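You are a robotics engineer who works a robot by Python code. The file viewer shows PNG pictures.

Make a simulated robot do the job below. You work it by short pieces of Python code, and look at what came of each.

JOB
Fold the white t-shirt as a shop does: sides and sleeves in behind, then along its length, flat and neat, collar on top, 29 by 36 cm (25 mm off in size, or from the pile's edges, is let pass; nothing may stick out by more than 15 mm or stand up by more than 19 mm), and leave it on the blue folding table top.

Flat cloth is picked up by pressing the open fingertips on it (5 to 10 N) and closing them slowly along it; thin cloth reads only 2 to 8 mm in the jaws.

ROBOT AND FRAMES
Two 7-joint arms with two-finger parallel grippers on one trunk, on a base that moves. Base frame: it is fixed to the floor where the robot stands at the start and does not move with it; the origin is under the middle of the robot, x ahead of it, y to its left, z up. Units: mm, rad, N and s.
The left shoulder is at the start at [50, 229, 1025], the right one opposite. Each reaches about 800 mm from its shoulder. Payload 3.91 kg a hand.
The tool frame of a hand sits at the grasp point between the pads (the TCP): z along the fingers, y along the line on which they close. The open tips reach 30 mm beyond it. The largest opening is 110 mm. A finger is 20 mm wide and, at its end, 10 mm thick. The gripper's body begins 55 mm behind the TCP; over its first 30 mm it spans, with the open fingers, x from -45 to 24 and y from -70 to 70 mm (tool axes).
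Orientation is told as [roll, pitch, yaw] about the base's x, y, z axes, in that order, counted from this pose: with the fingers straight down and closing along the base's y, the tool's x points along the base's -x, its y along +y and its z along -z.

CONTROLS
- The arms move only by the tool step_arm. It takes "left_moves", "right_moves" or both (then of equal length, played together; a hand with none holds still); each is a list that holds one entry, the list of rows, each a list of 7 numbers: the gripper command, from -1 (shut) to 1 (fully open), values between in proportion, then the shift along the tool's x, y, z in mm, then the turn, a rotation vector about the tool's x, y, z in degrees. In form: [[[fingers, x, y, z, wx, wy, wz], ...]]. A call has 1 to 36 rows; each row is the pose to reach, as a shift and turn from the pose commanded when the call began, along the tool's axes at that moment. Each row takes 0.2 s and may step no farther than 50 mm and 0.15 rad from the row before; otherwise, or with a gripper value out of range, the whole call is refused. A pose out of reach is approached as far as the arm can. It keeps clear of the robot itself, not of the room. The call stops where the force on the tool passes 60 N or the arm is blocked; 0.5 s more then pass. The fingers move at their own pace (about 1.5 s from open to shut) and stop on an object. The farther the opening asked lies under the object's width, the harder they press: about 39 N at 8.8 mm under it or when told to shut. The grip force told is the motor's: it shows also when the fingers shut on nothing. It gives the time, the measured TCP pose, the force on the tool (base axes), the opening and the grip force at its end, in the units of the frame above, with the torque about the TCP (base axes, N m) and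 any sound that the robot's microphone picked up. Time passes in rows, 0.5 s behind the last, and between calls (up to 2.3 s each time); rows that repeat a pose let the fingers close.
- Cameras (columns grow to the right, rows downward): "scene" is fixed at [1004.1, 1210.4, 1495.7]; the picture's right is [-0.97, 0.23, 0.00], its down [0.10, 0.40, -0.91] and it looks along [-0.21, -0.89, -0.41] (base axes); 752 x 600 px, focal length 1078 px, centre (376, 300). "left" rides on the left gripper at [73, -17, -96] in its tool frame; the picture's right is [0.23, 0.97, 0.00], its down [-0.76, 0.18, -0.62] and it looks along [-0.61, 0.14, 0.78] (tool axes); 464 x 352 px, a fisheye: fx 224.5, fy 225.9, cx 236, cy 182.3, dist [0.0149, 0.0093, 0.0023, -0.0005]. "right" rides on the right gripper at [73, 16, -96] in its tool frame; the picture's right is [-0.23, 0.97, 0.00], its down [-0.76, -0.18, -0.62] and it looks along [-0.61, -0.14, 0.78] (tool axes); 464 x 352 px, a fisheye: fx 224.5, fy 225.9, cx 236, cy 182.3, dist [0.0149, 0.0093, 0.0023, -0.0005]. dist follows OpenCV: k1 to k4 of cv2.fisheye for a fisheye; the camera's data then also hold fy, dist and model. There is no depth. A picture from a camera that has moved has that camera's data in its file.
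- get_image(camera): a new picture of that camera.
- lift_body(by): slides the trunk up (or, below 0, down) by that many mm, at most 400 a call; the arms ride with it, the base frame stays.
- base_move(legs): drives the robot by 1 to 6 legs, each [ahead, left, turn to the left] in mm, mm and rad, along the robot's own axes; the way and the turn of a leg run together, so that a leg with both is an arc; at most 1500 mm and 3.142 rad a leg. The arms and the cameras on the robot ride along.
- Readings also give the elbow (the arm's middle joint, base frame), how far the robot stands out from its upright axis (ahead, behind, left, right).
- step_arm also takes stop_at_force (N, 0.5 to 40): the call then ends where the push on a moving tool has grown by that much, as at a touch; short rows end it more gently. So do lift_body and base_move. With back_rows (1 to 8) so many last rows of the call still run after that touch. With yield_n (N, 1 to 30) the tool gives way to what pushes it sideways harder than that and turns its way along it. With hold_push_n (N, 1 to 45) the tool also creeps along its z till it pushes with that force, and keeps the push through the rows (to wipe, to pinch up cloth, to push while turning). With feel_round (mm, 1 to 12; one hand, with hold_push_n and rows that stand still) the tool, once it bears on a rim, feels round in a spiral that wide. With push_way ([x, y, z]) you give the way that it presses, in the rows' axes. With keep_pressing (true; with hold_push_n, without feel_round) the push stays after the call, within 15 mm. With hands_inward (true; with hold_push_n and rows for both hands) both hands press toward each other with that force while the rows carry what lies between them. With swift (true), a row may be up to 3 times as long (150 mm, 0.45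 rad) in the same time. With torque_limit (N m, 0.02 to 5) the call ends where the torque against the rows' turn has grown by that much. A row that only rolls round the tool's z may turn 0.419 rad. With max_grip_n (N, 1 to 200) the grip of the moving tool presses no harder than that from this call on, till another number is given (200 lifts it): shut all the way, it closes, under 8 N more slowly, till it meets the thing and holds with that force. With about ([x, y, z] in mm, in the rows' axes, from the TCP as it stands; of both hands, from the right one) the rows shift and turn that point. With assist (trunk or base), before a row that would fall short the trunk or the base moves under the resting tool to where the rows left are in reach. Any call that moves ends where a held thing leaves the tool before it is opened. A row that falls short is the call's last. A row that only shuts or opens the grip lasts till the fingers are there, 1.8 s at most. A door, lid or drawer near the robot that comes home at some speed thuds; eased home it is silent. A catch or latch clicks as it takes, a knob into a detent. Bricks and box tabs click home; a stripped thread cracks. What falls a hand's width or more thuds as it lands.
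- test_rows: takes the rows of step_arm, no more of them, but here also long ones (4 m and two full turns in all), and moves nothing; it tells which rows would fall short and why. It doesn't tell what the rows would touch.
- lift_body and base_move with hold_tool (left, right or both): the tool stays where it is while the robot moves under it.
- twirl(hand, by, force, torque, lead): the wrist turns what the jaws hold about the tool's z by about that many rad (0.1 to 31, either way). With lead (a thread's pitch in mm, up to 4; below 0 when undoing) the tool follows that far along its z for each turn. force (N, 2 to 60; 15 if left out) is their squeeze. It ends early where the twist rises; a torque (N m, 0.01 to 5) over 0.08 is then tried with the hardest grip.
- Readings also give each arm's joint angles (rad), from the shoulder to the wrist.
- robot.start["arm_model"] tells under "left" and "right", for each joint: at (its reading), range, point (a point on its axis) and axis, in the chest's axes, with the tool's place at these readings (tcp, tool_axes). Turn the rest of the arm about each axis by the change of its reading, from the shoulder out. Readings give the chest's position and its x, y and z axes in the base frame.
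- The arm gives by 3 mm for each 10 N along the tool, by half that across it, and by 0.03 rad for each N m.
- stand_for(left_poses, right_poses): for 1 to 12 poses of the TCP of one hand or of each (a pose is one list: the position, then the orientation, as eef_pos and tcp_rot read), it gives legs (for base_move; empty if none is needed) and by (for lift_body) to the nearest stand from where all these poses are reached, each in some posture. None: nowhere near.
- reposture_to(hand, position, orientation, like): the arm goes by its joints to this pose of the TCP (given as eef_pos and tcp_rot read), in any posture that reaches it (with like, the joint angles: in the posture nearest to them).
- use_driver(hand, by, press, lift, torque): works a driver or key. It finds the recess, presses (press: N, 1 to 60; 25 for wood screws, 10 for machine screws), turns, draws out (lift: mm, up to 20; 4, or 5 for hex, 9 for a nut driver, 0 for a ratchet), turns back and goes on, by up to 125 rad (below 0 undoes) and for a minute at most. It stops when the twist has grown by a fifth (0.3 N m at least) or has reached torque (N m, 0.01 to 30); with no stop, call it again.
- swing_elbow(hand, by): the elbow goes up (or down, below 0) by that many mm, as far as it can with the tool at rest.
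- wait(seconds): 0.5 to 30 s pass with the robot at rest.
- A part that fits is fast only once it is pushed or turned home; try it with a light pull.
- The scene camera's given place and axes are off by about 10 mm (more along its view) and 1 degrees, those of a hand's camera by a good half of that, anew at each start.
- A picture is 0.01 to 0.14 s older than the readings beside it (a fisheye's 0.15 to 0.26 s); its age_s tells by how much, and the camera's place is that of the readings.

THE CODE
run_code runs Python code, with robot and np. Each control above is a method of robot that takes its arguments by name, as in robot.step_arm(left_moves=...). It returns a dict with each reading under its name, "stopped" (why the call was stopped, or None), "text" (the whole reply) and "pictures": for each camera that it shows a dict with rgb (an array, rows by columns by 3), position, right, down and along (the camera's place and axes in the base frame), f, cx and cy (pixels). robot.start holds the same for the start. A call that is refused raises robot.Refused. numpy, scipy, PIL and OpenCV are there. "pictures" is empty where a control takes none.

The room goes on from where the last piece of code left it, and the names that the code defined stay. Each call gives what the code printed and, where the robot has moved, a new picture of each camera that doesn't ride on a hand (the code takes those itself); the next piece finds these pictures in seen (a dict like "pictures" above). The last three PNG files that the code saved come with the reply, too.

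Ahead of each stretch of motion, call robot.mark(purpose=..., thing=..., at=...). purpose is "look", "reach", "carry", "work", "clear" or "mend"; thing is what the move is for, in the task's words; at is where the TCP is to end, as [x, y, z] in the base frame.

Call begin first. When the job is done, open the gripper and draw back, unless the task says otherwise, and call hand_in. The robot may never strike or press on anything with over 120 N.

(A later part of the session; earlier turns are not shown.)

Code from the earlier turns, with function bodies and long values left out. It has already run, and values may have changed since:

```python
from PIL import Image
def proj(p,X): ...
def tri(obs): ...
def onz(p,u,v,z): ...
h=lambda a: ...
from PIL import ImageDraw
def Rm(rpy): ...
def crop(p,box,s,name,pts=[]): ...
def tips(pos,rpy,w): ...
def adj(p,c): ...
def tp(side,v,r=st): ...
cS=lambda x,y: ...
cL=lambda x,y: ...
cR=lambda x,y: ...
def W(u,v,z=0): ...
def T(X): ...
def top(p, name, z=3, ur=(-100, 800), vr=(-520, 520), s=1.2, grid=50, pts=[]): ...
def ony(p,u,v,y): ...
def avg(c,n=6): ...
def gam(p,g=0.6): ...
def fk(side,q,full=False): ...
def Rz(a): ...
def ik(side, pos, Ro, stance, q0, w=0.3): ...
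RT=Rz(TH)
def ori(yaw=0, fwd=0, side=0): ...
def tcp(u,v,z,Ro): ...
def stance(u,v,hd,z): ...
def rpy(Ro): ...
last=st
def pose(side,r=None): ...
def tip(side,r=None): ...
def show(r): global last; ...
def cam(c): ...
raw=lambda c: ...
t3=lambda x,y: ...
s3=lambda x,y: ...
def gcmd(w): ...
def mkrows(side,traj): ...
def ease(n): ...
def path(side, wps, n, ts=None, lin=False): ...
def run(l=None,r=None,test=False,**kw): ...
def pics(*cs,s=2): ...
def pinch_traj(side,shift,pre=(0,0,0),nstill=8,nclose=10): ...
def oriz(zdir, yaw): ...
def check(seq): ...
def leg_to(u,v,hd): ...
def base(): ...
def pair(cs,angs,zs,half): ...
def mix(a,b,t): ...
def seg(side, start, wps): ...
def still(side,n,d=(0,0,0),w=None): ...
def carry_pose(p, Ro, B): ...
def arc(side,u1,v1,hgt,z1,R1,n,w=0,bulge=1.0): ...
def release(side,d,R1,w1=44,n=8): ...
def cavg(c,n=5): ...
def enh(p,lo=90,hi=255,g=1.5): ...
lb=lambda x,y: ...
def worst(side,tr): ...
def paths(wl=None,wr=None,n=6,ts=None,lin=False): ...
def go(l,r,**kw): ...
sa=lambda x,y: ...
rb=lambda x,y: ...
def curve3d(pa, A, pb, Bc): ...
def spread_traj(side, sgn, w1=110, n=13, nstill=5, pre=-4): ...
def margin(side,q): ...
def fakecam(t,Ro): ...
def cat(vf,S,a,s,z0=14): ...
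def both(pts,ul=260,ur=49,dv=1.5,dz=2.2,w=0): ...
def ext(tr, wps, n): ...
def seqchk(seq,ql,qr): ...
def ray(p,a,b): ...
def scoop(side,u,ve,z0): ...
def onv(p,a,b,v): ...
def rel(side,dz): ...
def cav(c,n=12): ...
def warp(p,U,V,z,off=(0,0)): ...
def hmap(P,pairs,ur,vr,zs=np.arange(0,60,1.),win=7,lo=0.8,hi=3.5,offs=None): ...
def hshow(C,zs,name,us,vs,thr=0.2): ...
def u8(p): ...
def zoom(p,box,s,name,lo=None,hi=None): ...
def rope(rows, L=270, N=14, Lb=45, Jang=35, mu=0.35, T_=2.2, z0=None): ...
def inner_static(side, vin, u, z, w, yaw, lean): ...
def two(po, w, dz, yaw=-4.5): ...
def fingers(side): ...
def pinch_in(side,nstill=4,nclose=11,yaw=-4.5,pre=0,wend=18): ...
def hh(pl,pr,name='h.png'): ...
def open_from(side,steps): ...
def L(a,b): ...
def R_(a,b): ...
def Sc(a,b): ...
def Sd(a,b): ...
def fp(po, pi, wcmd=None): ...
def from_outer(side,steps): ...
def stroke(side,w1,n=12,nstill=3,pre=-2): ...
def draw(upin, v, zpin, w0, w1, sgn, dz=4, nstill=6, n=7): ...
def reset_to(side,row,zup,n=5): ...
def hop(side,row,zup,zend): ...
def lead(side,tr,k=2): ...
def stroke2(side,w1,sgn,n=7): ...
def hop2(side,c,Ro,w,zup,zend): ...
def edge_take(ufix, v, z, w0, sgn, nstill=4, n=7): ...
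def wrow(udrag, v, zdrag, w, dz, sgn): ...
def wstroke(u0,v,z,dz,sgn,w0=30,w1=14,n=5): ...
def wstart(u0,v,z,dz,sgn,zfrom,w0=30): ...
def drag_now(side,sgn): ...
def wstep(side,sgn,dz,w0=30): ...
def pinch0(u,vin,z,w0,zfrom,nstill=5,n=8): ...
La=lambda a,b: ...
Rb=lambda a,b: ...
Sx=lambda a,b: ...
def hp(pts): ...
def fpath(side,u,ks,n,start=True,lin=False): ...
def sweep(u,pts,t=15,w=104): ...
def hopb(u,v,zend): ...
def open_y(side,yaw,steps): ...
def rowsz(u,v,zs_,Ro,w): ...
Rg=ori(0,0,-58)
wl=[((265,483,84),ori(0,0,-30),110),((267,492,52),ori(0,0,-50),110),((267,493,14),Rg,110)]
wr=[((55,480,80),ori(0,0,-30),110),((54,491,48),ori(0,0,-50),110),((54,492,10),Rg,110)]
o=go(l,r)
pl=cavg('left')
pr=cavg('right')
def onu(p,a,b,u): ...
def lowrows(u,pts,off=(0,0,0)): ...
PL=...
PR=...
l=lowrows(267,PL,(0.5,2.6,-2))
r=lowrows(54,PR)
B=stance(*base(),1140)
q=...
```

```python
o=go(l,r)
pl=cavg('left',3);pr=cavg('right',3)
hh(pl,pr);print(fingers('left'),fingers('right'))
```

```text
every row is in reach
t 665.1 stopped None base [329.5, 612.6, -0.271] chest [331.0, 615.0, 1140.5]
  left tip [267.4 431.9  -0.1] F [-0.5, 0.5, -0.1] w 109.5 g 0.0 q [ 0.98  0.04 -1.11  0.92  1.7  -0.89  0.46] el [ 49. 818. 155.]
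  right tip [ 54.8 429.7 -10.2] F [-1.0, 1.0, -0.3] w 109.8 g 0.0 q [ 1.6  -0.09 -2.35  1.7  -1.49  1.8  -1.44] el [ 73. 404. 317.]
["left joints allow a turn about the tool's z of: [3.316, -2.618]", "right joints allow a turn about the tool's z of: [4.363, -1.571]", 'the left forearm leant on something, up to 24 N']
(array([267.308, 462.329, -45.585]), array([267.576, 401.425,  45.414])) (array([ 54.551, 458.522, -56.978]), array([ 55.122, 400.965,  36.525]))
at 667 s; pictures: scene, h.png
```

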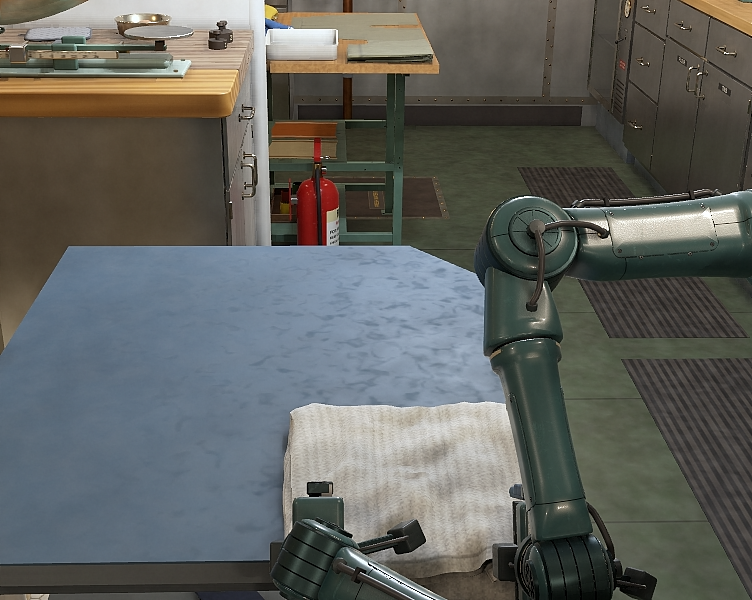

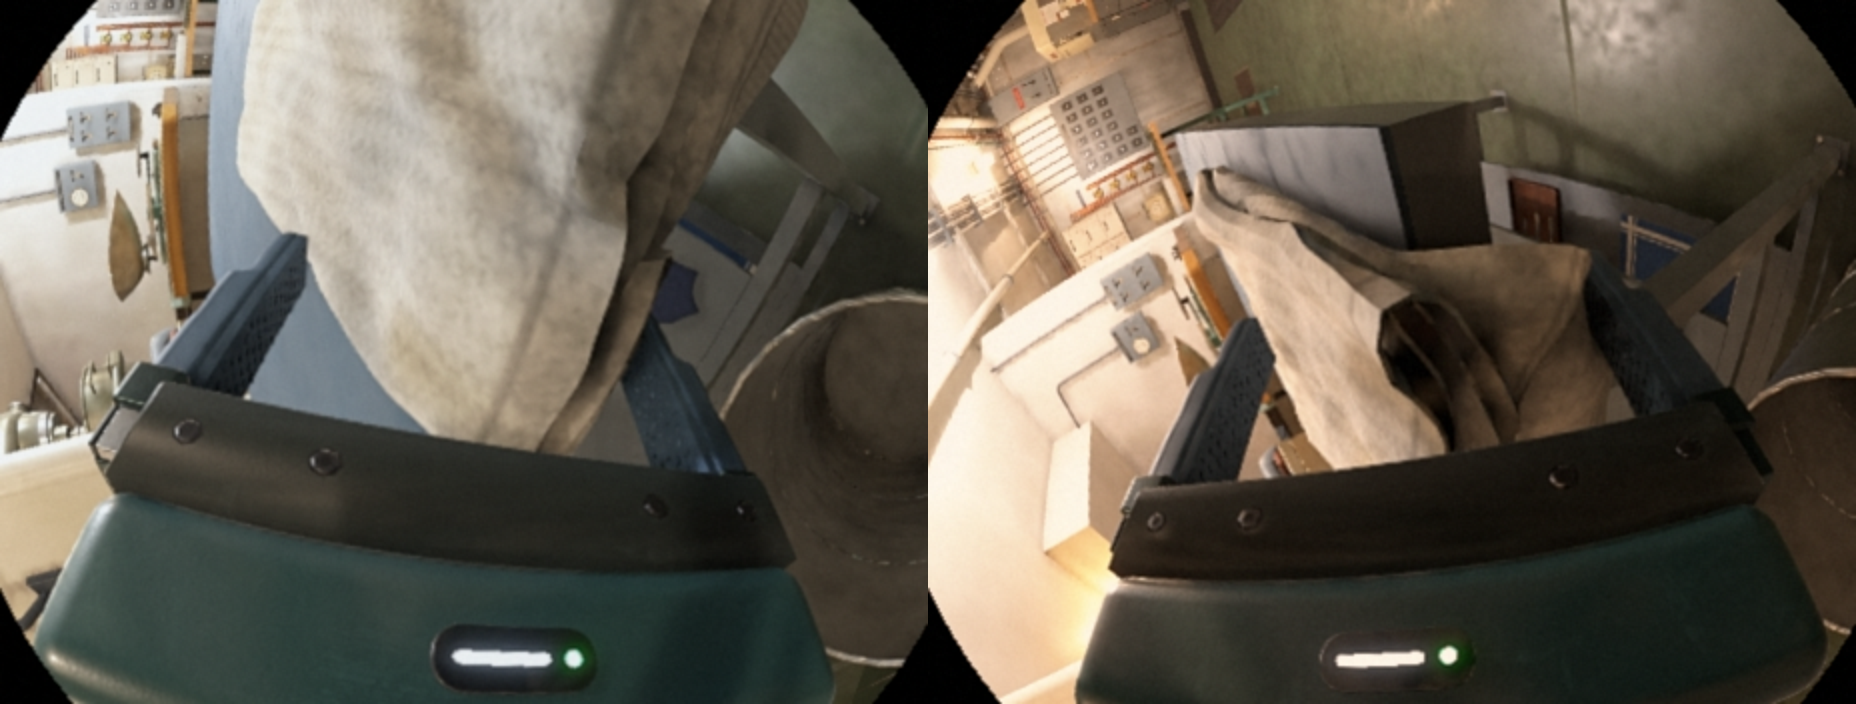

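```python
pr=cavg('right',6);pl=cavg('left',6)
def zg(p,box,s,name,g=0.6):
    a=p['rgb'][box[1]:box[3],box[0]:box[2]].astype('f4')/255
    a=np.clip(a/np.percentile(a,99),0,1)**g*255
    im=Image.fromarray(a.astype('u1')).resize((a.shape[1]*s,a.shape[0]*s),Image.BICUBIC);d=ImageDraw.Draw(im)
    for x in range((box[0]//10+1)*10,box[2],10): d.text(((x-box[0]+.5)*s,0),str(x),fill=(255,0,0))
    for y in range((box[1]//10+1)*10,box[3],10): d.text((0,(y-box[1]+.5)*s-5),str(y),fill=(255,0,0))
    im.save(name)
zg(pr,(220,90,390,235),7,'b.png');zg(pl,(260,60,390,240),6,'a.png')
for a,b in [(330,126),(328,145),(332,165),(340,185),(350,205),(295,200),(300,215)]: print('R',(a,b),[tuple(onu(pr,a,b,u)[1:]) for u in (20,32,44,64,88)])
print('table edge',[tuple(onu(pr,a,b,u)) for a,b,u in [(227,63,-4),(239,122,15),(275,52,-4)]])
```

```text
R (330, 126) [(np.float64(493.7), np.float64(-22.5)), (np.float64(479.3), np.float64(-40.7)), (np.float64(465.0), np.float64(-59.0)), (np.float64(441.0), np.float64(-89.5)), (np.float64(412.3), np.float64(-126.1))]
R (328, 145) [(np.float64(502.3), np.float64(-10.4)), (np.float64(490.2), np.float64(-25.4)), (np.float64(478.2), np.float64(-40.4)), (np.float64(458.1), np.float64(-65.4)), (np.float64(434.0), np.float64(-95.3))]
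R (332, 165) [(np.float64(510.7), np.float64(-2.0)), (np.float64(501.0), np.float64(-14.8)), (np.float64(491.3), np.float64(-27.5)), (np.float64(475.1), np.float64(-48.7)), (np.float64(455.6), np.float64(-74.1))]
R (340, 185) [(np.float64(518.4), np.float64(3.7)), (np.float64(510.8), np.float64(-7.5)), (np.float64(503.2), np.float64(-18.7)), (np.float64(490.4), np.float64(-37.3)), (np.float64(475.2), np.float64(-59.6))]
R (350, 205) [(np.float64(525.3), np.float64(7.9)), (np.float64(519.5), np.float64(-2.1)), (np.float64(513.7), np.float64(-12.1)), (np.float64(504.1), np.float64(-28.8)), (np.float64(492.5), np.float64(-48.9))]
R (295, 200) [(np.float64(513.2), np.float64(16.8)), (np.float64(504.1), np.float64(9.2)), (np.float64(495.1), np.float64(1.6)), (np.float64(480.0), np.float64(-11.0)), (np.float64(461.9), np.float64(-26.2))]
R (300, 215) [(np.float64(518.1), np.float64(19.5)), (np.float64(510.3), np.float64(12.7)), (np.float64(502.6), np.float64(5.8)), (np.float64(489.7), np.float64(-5.6)), (np.float64(474.2), np.float64(-19.3))]
table edge [(np.float64(-4.0), np.float64(427.7), np.float64(-17.2)), (np.float64(15.0), np.float64(466.8), np.float64(4.5)), (np.float64(-4.0), np.float64(438.5), np.float64(-44.5))]
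at 667 s; pictures: b.png, a.png
```

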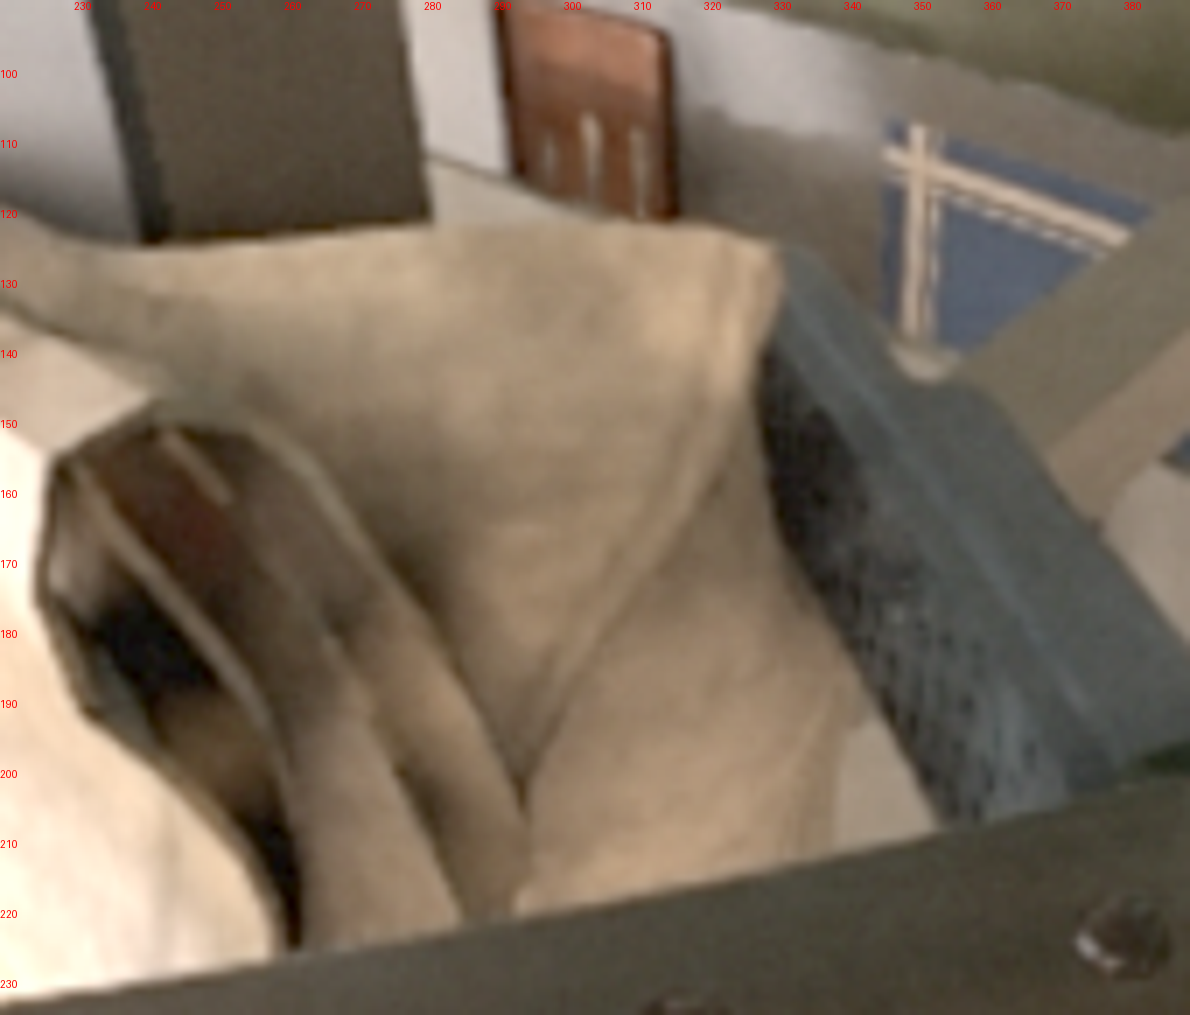

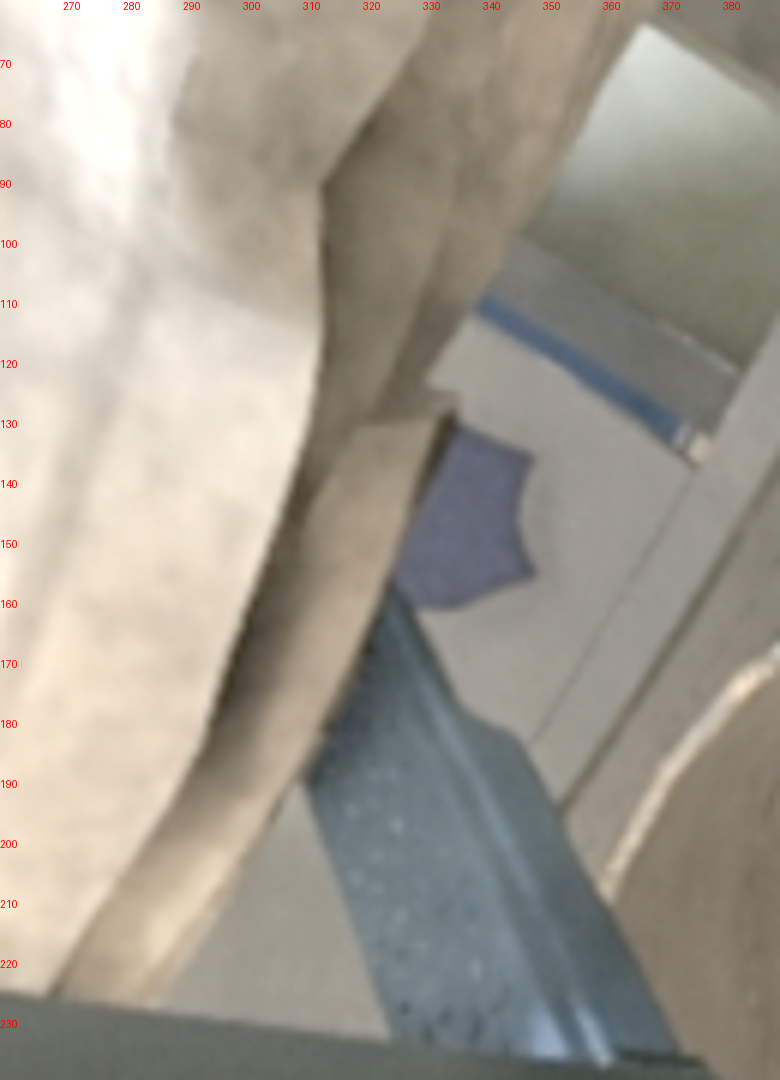

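```python
PL=[(468,-43,-56,110),(476,-39,-56,110),(484,-33,-56,110),(490,-25,-56,110),(494,-17,-56,110),(496,-11,-56,110)]
PR=[(467,-57,-58,110),(478,-55,-58,110),(488,-47,-58,110),(495,-36,-58,110),(500,-24,-58,110),(502,-15,-58,110)]
l=lowrows(267,PL);r=lowrows(54,PR)
q=np.array(last['left_joint angles'])
for c,Ro,w in l:
    q,e1,el=ik('left',tcp(*c,Ro),Ro,B,q)
print('elbow at end',T(el).round())
robot.mark(purpose="mend",thing="white t-shirt: lift the drooping collar end onto the lower fingers",at=tcp(*l[-1][0],l[-1][1]).tolist())
assert T(el)[1]<858
o=go(l,r)
pl=cavg('left',4);pr=cavg('right',4)
hh(pl,pr);print(fingers('left'),fingers('right'))
```

```text
elbow at end [ 53. 859. 162.]
Traceback (most recent call last):
  File "code224", line 9, in <module>
    assert T(el)[1]<858
           ^^^^^^^^^^^^
AssertionError
at 667 s; pictures: none, as the robot has not moved
```

```python
PL=[(468,-43,-55,110),(476,-39,-54,110),(483,-33,-53,110),(489,-25,-52,110),(493,-17,-51,110),(495,-11,-50,110)]
l=lowrows(267,PL);r=lowrows(54,PR)
q=np.array(last['left_joint angles'])
for c,Ro,w in l:
    q,e1,el=ik('left',tcp(*c,Ro),Ro,B,q)
print('elbow at end',T(el).round())
robot.mark(purpose="mend",thing="white t-shirt: lift the drooping collar end onto the lower fingers",at=tcp(*l[-1][0],l[-1][1]).tolist())
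assert T(el)[1]<853
o=go(l,r)
pl=cavg('left',4);pr=cavg('right',4)
hh(pl,pr);print(fingers('left'),fingers('right'))
```

```text
elbow at end [ 62. 848. 177.]
every row is in reach
t 669.1 stopped None base [329.5, 612.6, -0.271] chest [331.1, 615.0, 1140.4]
  left tip [267.3 459.9  31.1] F [-0.9, 0.1, 0.1] w 109.5 g 0.1 q [ 1.06  0.14 -1.16  1.08  1.61 -0.96  0.68] el [ 62. 848. 176.]
  right tip [ 54.2 473.2  32.8] F [-0.9, 0.9, -0.1] w 109.8 g 0.1 q [ 1.67 -0.15 -2.23  1.67 -1.39  1.89 -1.45] el [ 70. 424. 337.]
["left joints allow a turn about the tool's z of: [3.665, -2.269]", "right joints allow a turn about the tool's z of: [4.538, -1.571]"]
(array([267.232, 495.042, -10.829]), array([267.332, 424.685,  73.077])) (array([ 54.163, 502.47 , -13.643]), array([ 54.326, 443.978,  79.28 ]))
at 669 s; pictures: scene, h.png
```

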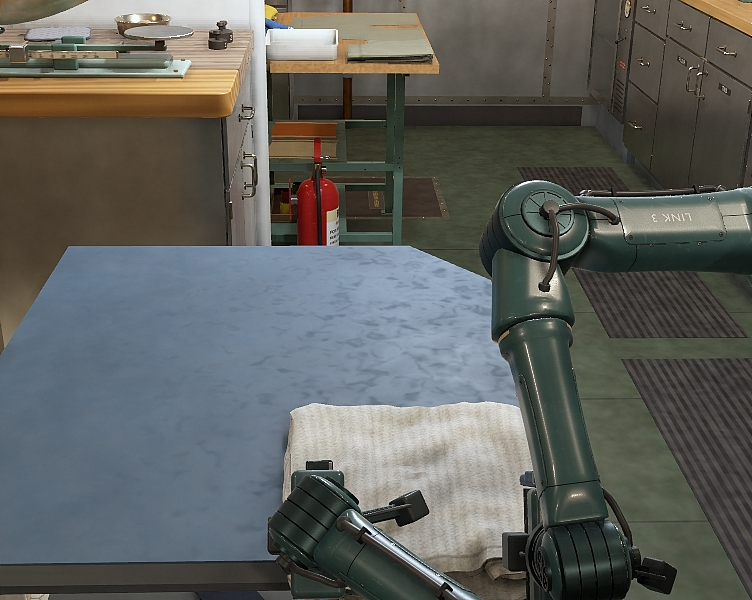

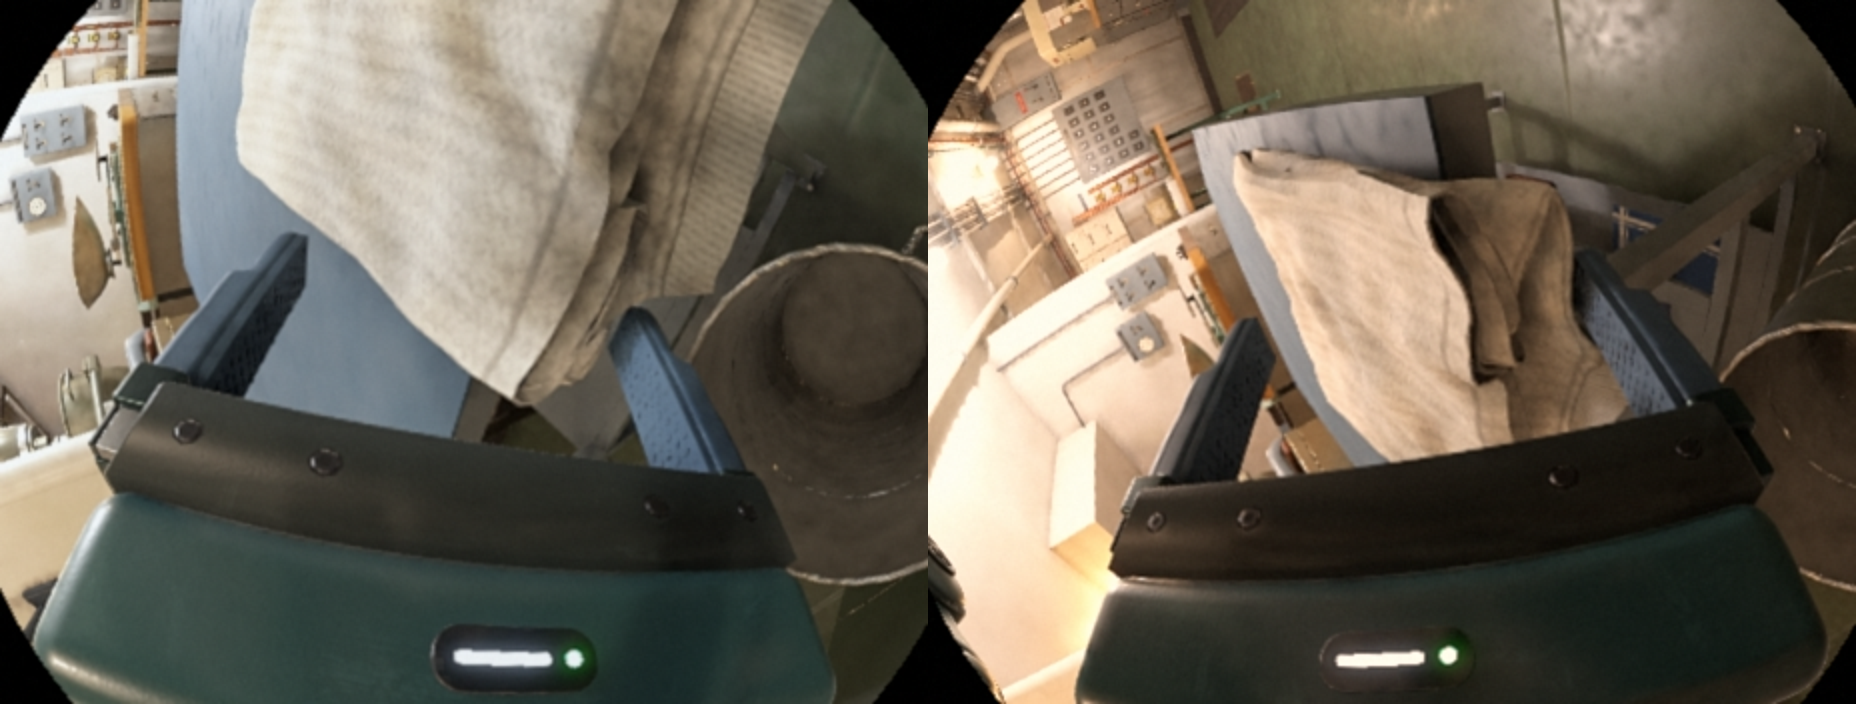

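```python
pr=cavg('right',6);pl=cavg('left',6)
zg(pr,(240,75,380,225),7,'b.png');zg(pl,(245,80,385,215),7,'a.png')
```

```text
at 669 s; pictures: b.png, a.png
```

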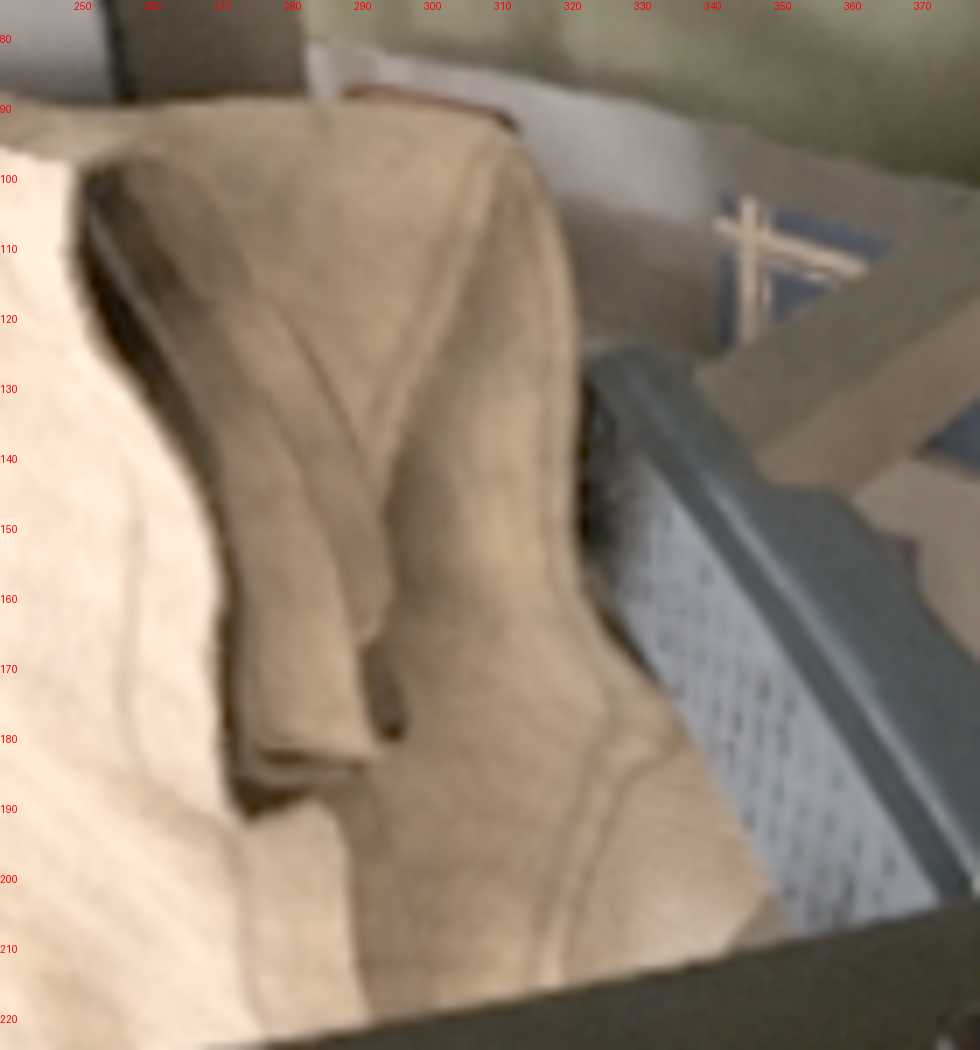

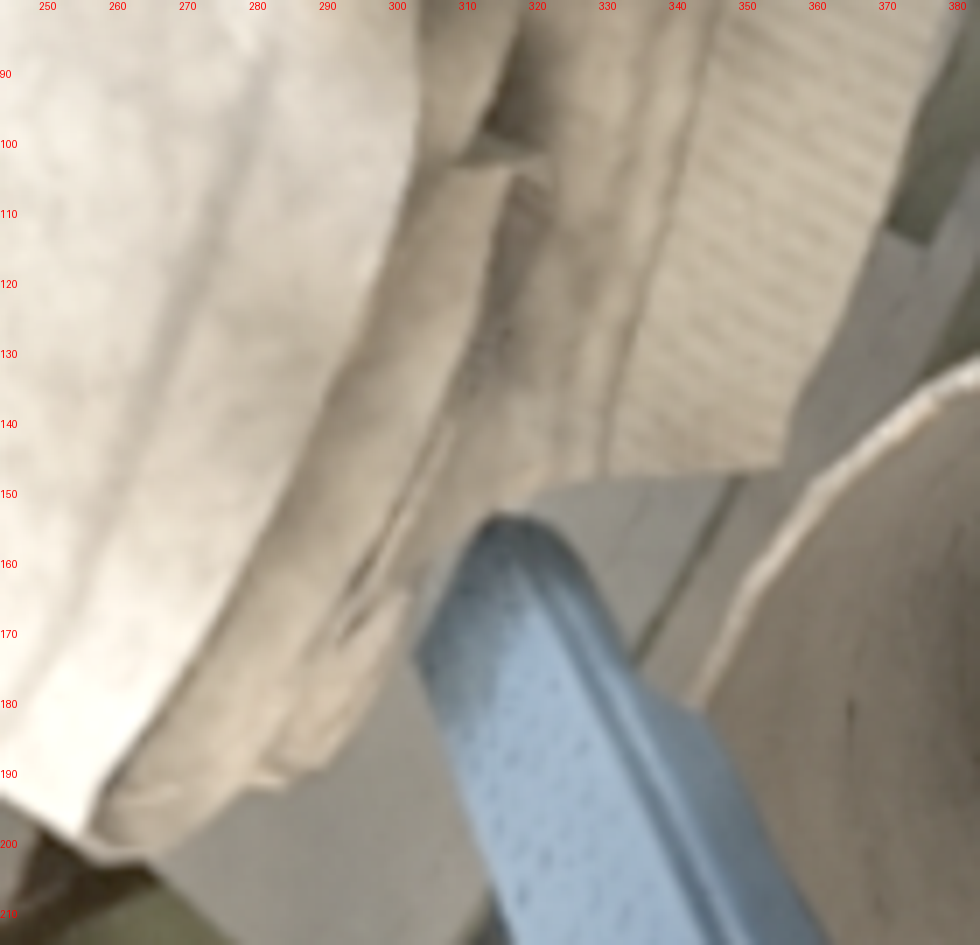

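```python
for nm,a,b,us_ in [('tip',355,146,(228,233,238,243)),('seam',321,149,(243,249,255,260)),('mid',303,163,(257,265,272,280)),('corner',287,190,(280,287,294,300))]:
    print('L',nm,[tuple(float(x) for x in onu(pl,a,b,u)) for u in us_])
for nm,a,b,us_ in [('corner',311,93,(14,20,26,32)),('m1',321,125,(36,44,50,56)),('m2',322,157,(52,58,64,70)),('seam',335,180,(62,68,74,80)),('tip',348,201,(78,84,90,96))]:
    print('R',nm,[tuple(float(x) for x in onu(pr,a,b,u)) for u in us_])
# the collar is seen by both hand cameras
zg(pl,(300,0,420,160),6,'a.png')
```

```text
L tip [(228.0, 524.7, 18.1), (233.0, 521.2, 1.8), (238.0, 517.6, -14.5), (243.0, 514.0, -30.8)]
L seam [(243.0, 506.8, 11.3), (249.0, 501.7, -3.0), (255.0, 496.5, -17.3), (260.0, 492.2, -29.2)]
L mid [(257.0, 500.9, 12.2), (265.0, 494.8, -2.5), (272.0, 489.4, -15.3), (280.0, 483.3, -30.0)]
L corner [(280.0, 499.5, 12.9), (287.0, 495.5, 3.6), (294.0, 491.5, -5.8), (300.0, 488.1, -13.8)]
R corner [(14.0, 514.9, 6.7), (20.0, 503.0, -6.3), (26.0, 491.1, -19.3), (32.0, 479.2, -32.3)]
R m1 [(36.0, 513.0, -1.7), (44.0, 502.8, -13.8), (50.0, 495.1, -22.9), (56.0, 487.4, -32.0)]
R m2 [(52.0, 518.9, 5.0), (58.0, 513.3, -1.6), (64.0, 507.6, -8.3), (70.0, 502.0, -14.9)]
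R seam [(62.0, 530.1, 6.4), (68.0, 526.0, 0.7), (74.0, 521.8, -5.1), (80.0, 517.6, -10.8)]
R tip [(78.0, 537.6, 1.0), (84.0, 534.5, -4.2), (90.0, 531.4, -9.3), (96.0, 528.3, -14.5)]
at 669 s; pictures: a.png
```

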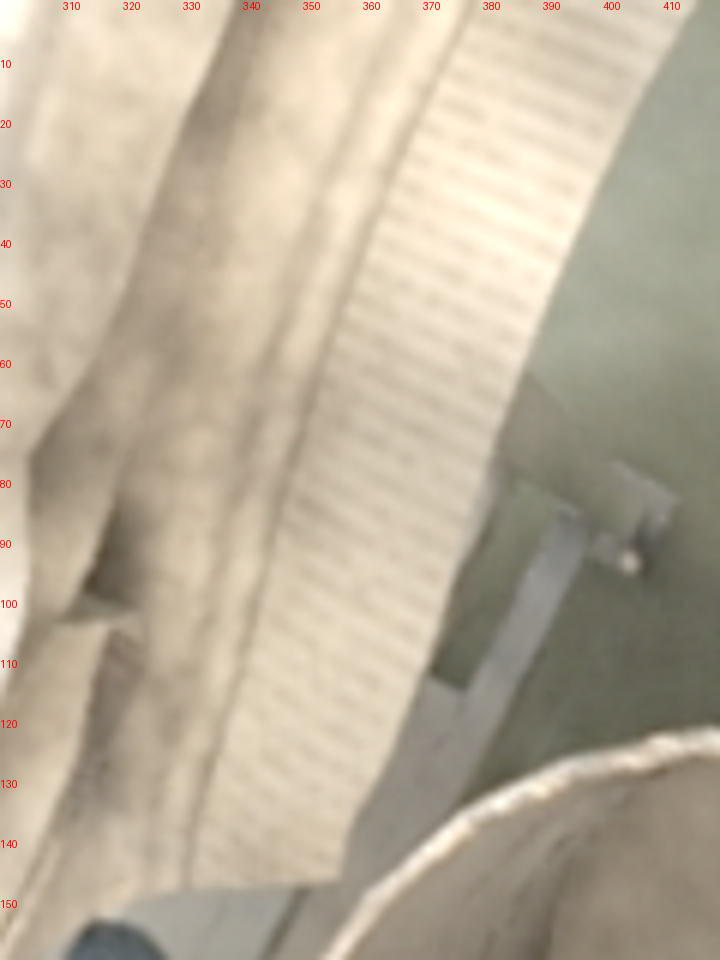

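```python
PL=[(495,-16,-50,110),(494,-26,-50,110),(491,-34,-51,110),(486,-38,-52,110)]
PR=[(502,-19,-58,110),(501,-30,-58,110),(499,-40,-58,110),(494,-45,-59,110)]
l=lowrows(267,PL);r=lowrows(54,PR)
q=np.array(last['left_joint angles'])
for c,Ro,w in l:
    q,e1,el=ik('left',tcp(*c,Ro),Ro,B,q);print(T(el).round())
    assert T(el)[1]<853
robot.mark(purpose="reach",thing="white t-shirt: overhanging collar end",at=tcp(267,457,3,Rg).tolist())
o=go(l,r)
pl=cavg('left',5);pr=cavg('right',5)
zg(pr,(200,65,380,235),6,'b.png');zg(pl,(205,60,385,230),6,'a.png');print(fingers('left'),fingers('right'))
```

```text
[ 60. 846. 173.]
[ 58. 843. 170.]
[ 56. 840. 165.]
[ 54. 836. 161.]
every row is in reach
t 670.7 stopped None base [329.5, 612.6, -0.271] chest [331.0, 615.1, 1140.5]
  left tip [266.3 451.5   5.3] F [-0.6, 0.4, 0.0] w 109.5 g 0.1 q [ 1.01  0.11 -1.14  1.01  1.63 -0.93  0.58] el [ 54. 837. 162.]
  right tip [ 53.7 465.3   1.6] F [-0.8, 1.1, -0.3] w 109.8 g 0.1 q [ 1.6  -0.17 -2.3   1.62 -1.44  1.86 -1.44] el [ 70. 430. 315.]
["left joints allow a turn about the tool's z of: [3.491, -2.443]", "right joints allow a turn about the tool's z of: [4.538, -1.571]"]
(array([266.171, 485.353, -37.677]), array([266.372, 417.63 ,  48.369])) (array([ 53.745, 493.589, -45.51 ]), array([ 53.562, 437.061,  48.621]))
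at 671 s; pictures: scene, b.png, a.png
```

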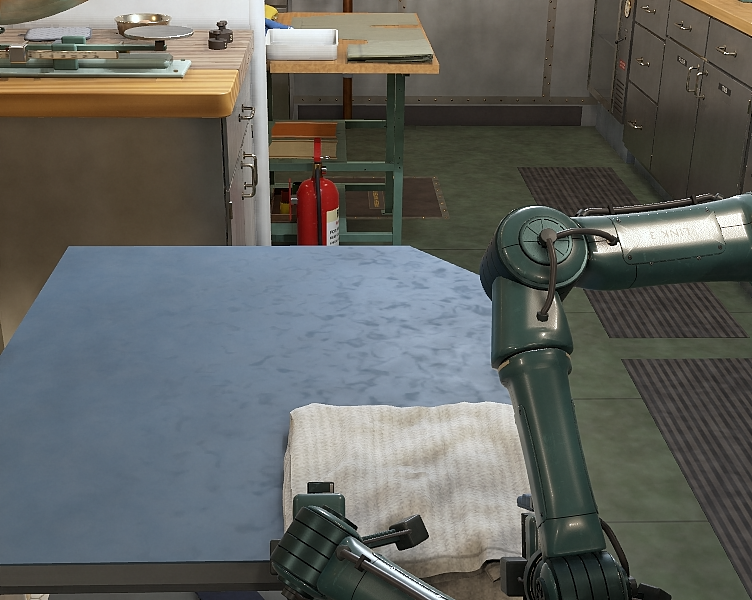

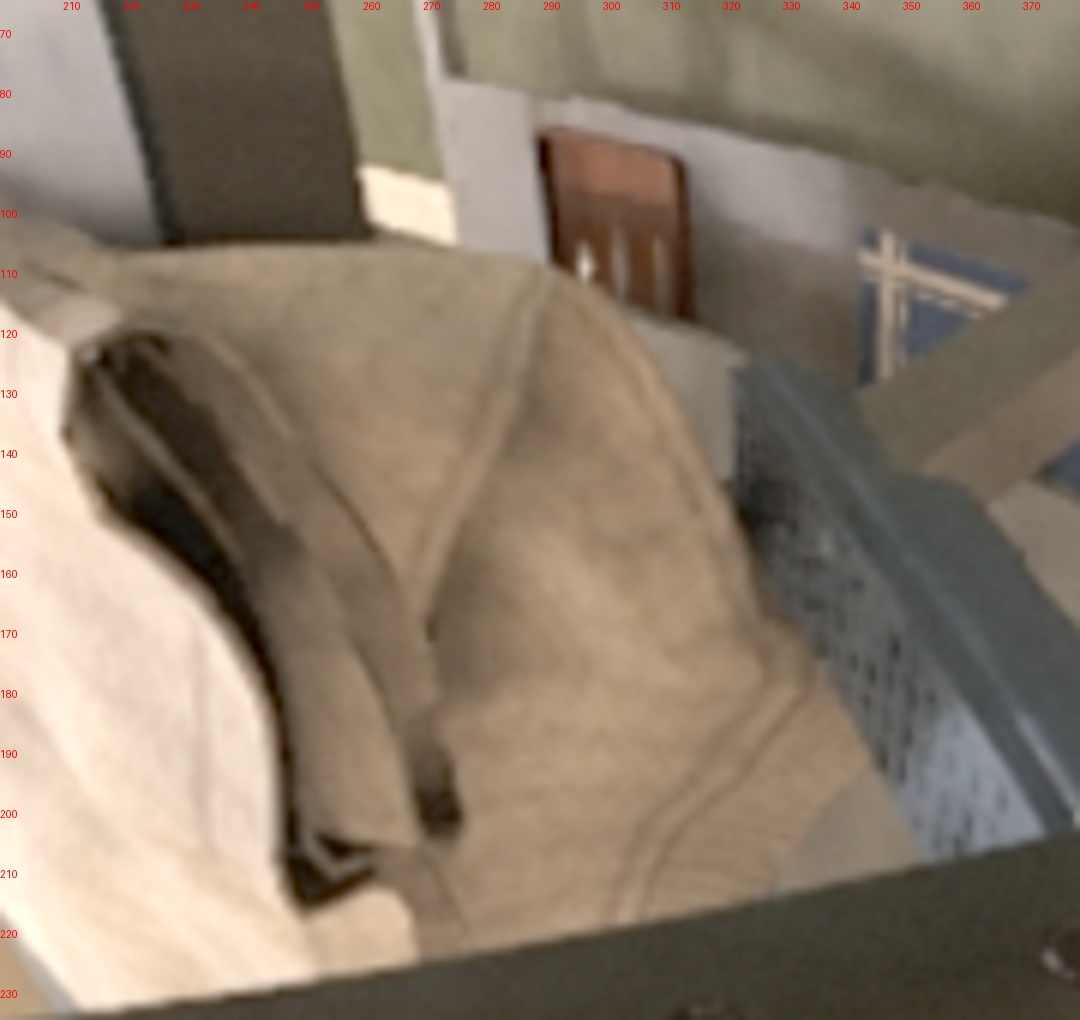

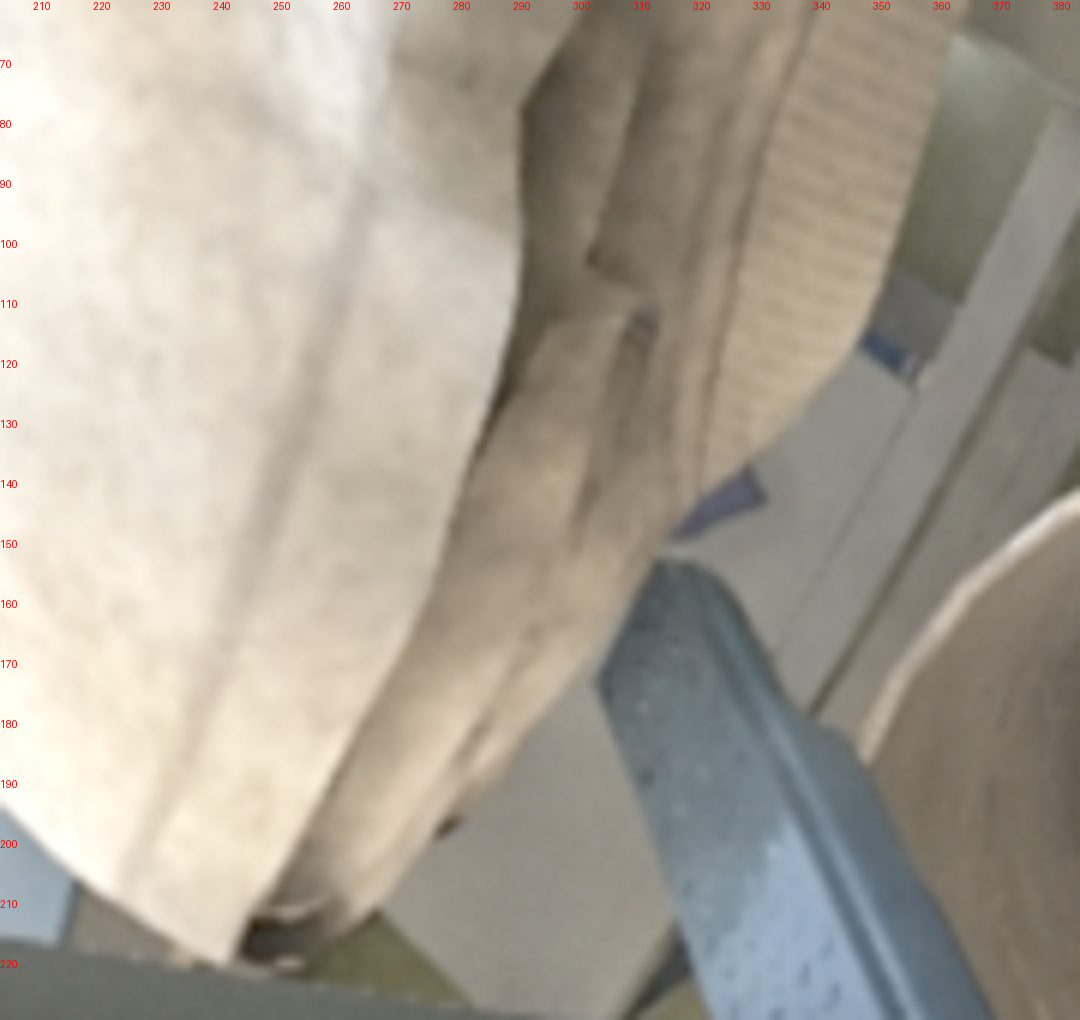

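```python
for nm,a,b,us_ in [('tip',347,115,(222,228,233,238)),('seam',319,143,(237,243,249,255)),('m',308,158,(245,251,257,263)),('mid',295,178,(257,265,272,280)),('corner',262,213,(280,287,294,300)),('hemflap',311,111,(210,216,222,228)),('hem',277,150,(245,255,265))]:
    print('L',nm,[tuple(float(x) for x in onu(pl,a,b,u)) for u in us_])
for nm,a,b,us_ in [('corner',290,109,(14,20,26,32)),('m1',311,130,(36,44,50,56)),('m2',323,157,(52,58,64,70)),('seam',333,177,(62,68,74,80)),('hem',240,170,(44,54,64))]:
    print('R',nm,[tuple(float(x) for x in onu(pr,a,b,u)) for u in us_])
print(T(pl['position']),T(pr['position']))
hh(pl,pr)
```

```text
L tip [(222.0, 495.3, -38.2), (228.0, 484.9, -67.4), (233.0, 476.3, -91.6), (238.0, 467.7, -115.9)]
L seam [(237.0, 498.5, -8.9), (243.0, 492.2, -23.8), (249.0, 485.9, -38.7), (255.0, 479.6, -53.6)]
L m [(245.0, 499.3, -2.4), (251.0, 494.1, -14.2), (257.0, 488.9, -26.0), (263.0, 483.7, -37.8)]
L mid [(257.0, 499.8, 2.2), (265.0, 494.2, -9.9), (272.0, 489.3, -20.6), (280.0, 483.8, -32.7)]
L corner [(280.0, 497.8, 16.0), (287.0, 494.1, 9.3), (294.0, 490.4, 2.7), (300.0, 487.2, -3.0)]
L hemflap [(210.0, 513.2, 41.2), (216.0, 501.9, 20.0), (222.0, 490.5, -1.2), (228.0, 479.1, -22.4)]
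L hem [(245.0, 488.1, 11.3), (255.0, 477.3, -5.6), (265.0, 466.4, -22.6)]
R corner [(14.0, 511.5, -5.7), (20.0, 500.7, -14.9), (26.0, 489.9, -24.1), (32.0, 479.1, -33.3)]
R m1 [(36.0, 503.6, -26.1), (44.0, 493.3, -36.6), (50.0, 485.6, -44.5), (56.0, 477.9, -52.3)]
R m2 [(52.0, 510.6, -27.8), (58.0, 505.0, -34.2), (64.0, 499.5, -40.6), (70.0, 493.9, -47.0)]
R seam [(62.0, 519.0, -27.4), (68.0, 514.7, -33.0), (74.0, 510.3, -38.6), (80.0, 506.0, -44.3)]
R hem [(44.0, 493.2, 17.5), (54.0, 480.3, 12.1), (64.0, 467.4, 6.8)]
[193.938 543.636  97.96 ] [-25.486 582.488  54.765]
at 671 s; pictures: h.png
```

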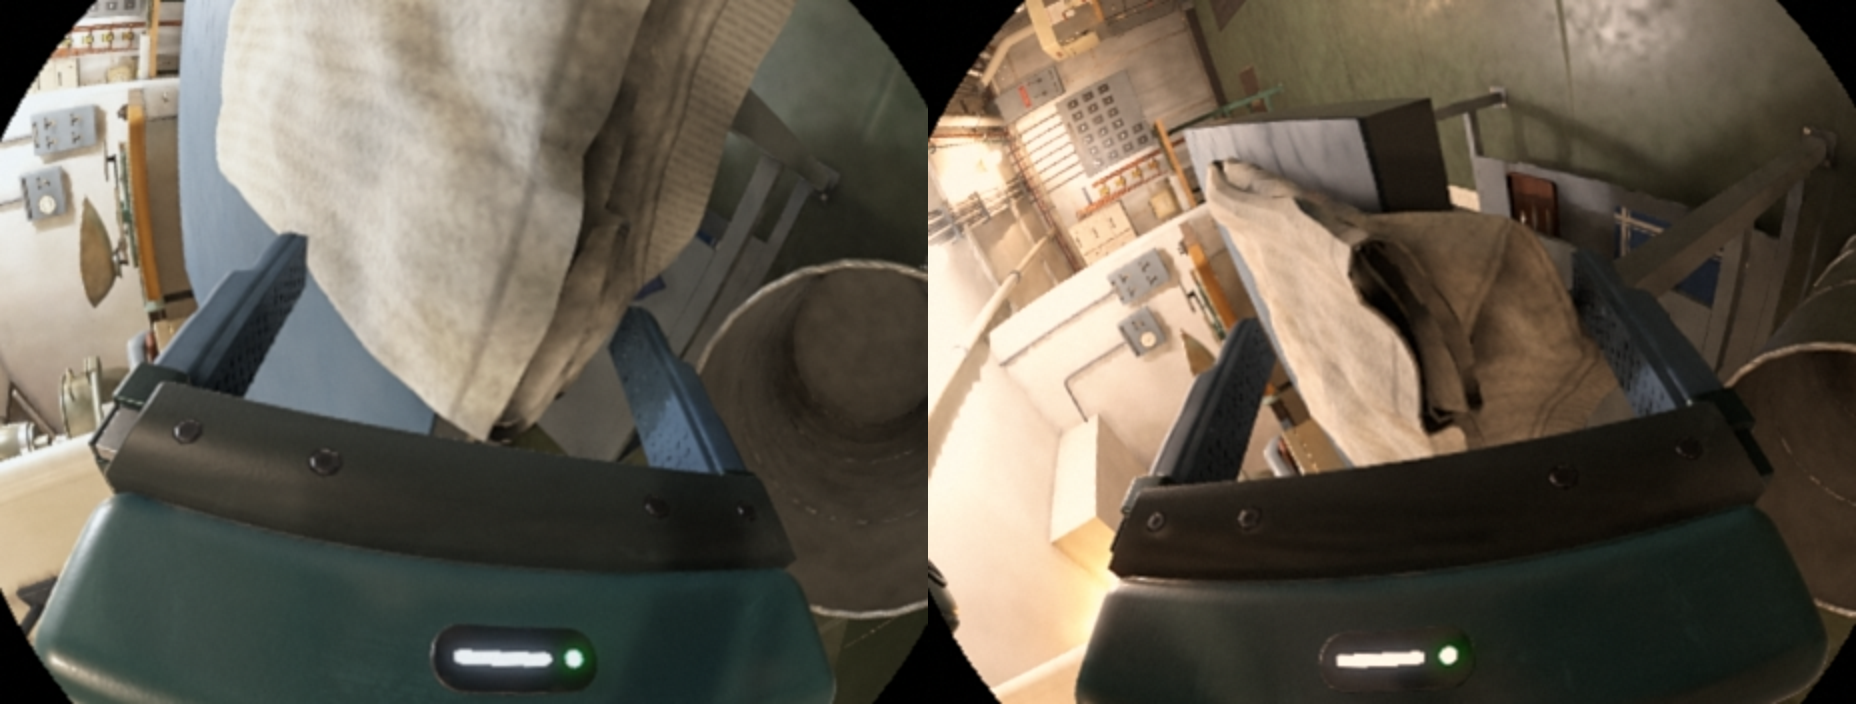

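```python
PL=[(485,-46,-54,110),(482,-55,-57,110),(475,-60,-59,110),(467,-60,-60,110),(465,-55,-60,110),(474,-44,-59,110),(481,-31,-58,110),(485,-18,-57,110),(486,-8,-56,110),(485,-4,-56,110)]
PR=[(494,-55,-61,110),(491,-67,-63,110),(483,-73,-64,110),(473,-72,-64,110),(471,-66,-64,110),(481,-53,-64,110),(489,-38,-63,110),(493,-23,-62,110),(494,-11,-61,110),(493,-6,-61,110)]
l=lowrows(267,PL);r=lowrows(54,PR)
q=np.array(last['left_joint angles'])
for c,Ro,w in l:
    q,e1,el=ik('left',tcp(*c,Ro),Ro,B,q);print(T(el).round(),end=' ')
    assert T(el)[1]<853
o=go(l,r)
pl=cavg('left',5);pr=cavg('right',5)
zg(pr,(220,55,400,235),6,'b.png');zg(pl,(235,60,415,240),6,'a.png');print(fingers('left'),fingers('right'))
```

```text
[ 49. 836. 154.] [ 43. 834. 144.] [ 39. 828. 139.] [ 39. 821. 139.] [ 40. 821. 140.] [ 43. 833. 144.] [ 46. 842. 150.] [ 50. 848. 156.] [ 54. 850. 162.] [ 55. 850. 164.] every row is in reach
t 673.6 stopped None base [329.5, 612.6, -0.271] chest [331.0, 615.0, 1140.3]
  left tip [267.  454.5  41.1] F [-0.7, 0.5, -0.3] w 109.5 g 0.1 q [ 1.02  0.15 -1.11  1.09  1.69 -0.93  0.59] el [ 56. 851. 166.]
  right tip [ 54.2 466.3  41.9] F [-1.0, 0.8, -0.6] w 109.8 g 0.0 q [ 1.68 -0.17 -2.25  1.67 -1.37  1.92 -1.44] el [ 69. 429. 341.]
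["left joints allow a turn about the tool's z of: [3.491, -2.443]", "right joints allow a turn about the tool's z of: [4.538, -1.571]"]
(array([266.957, 484.955,  -4.386]), array([267.104, 424.052,  86.614])) (array([ 54.326, 492.822,  -6.161]), array([ 54.156, 439.719,  89.944]))
at 674 s; pictures: scene, b.png, a.png
```

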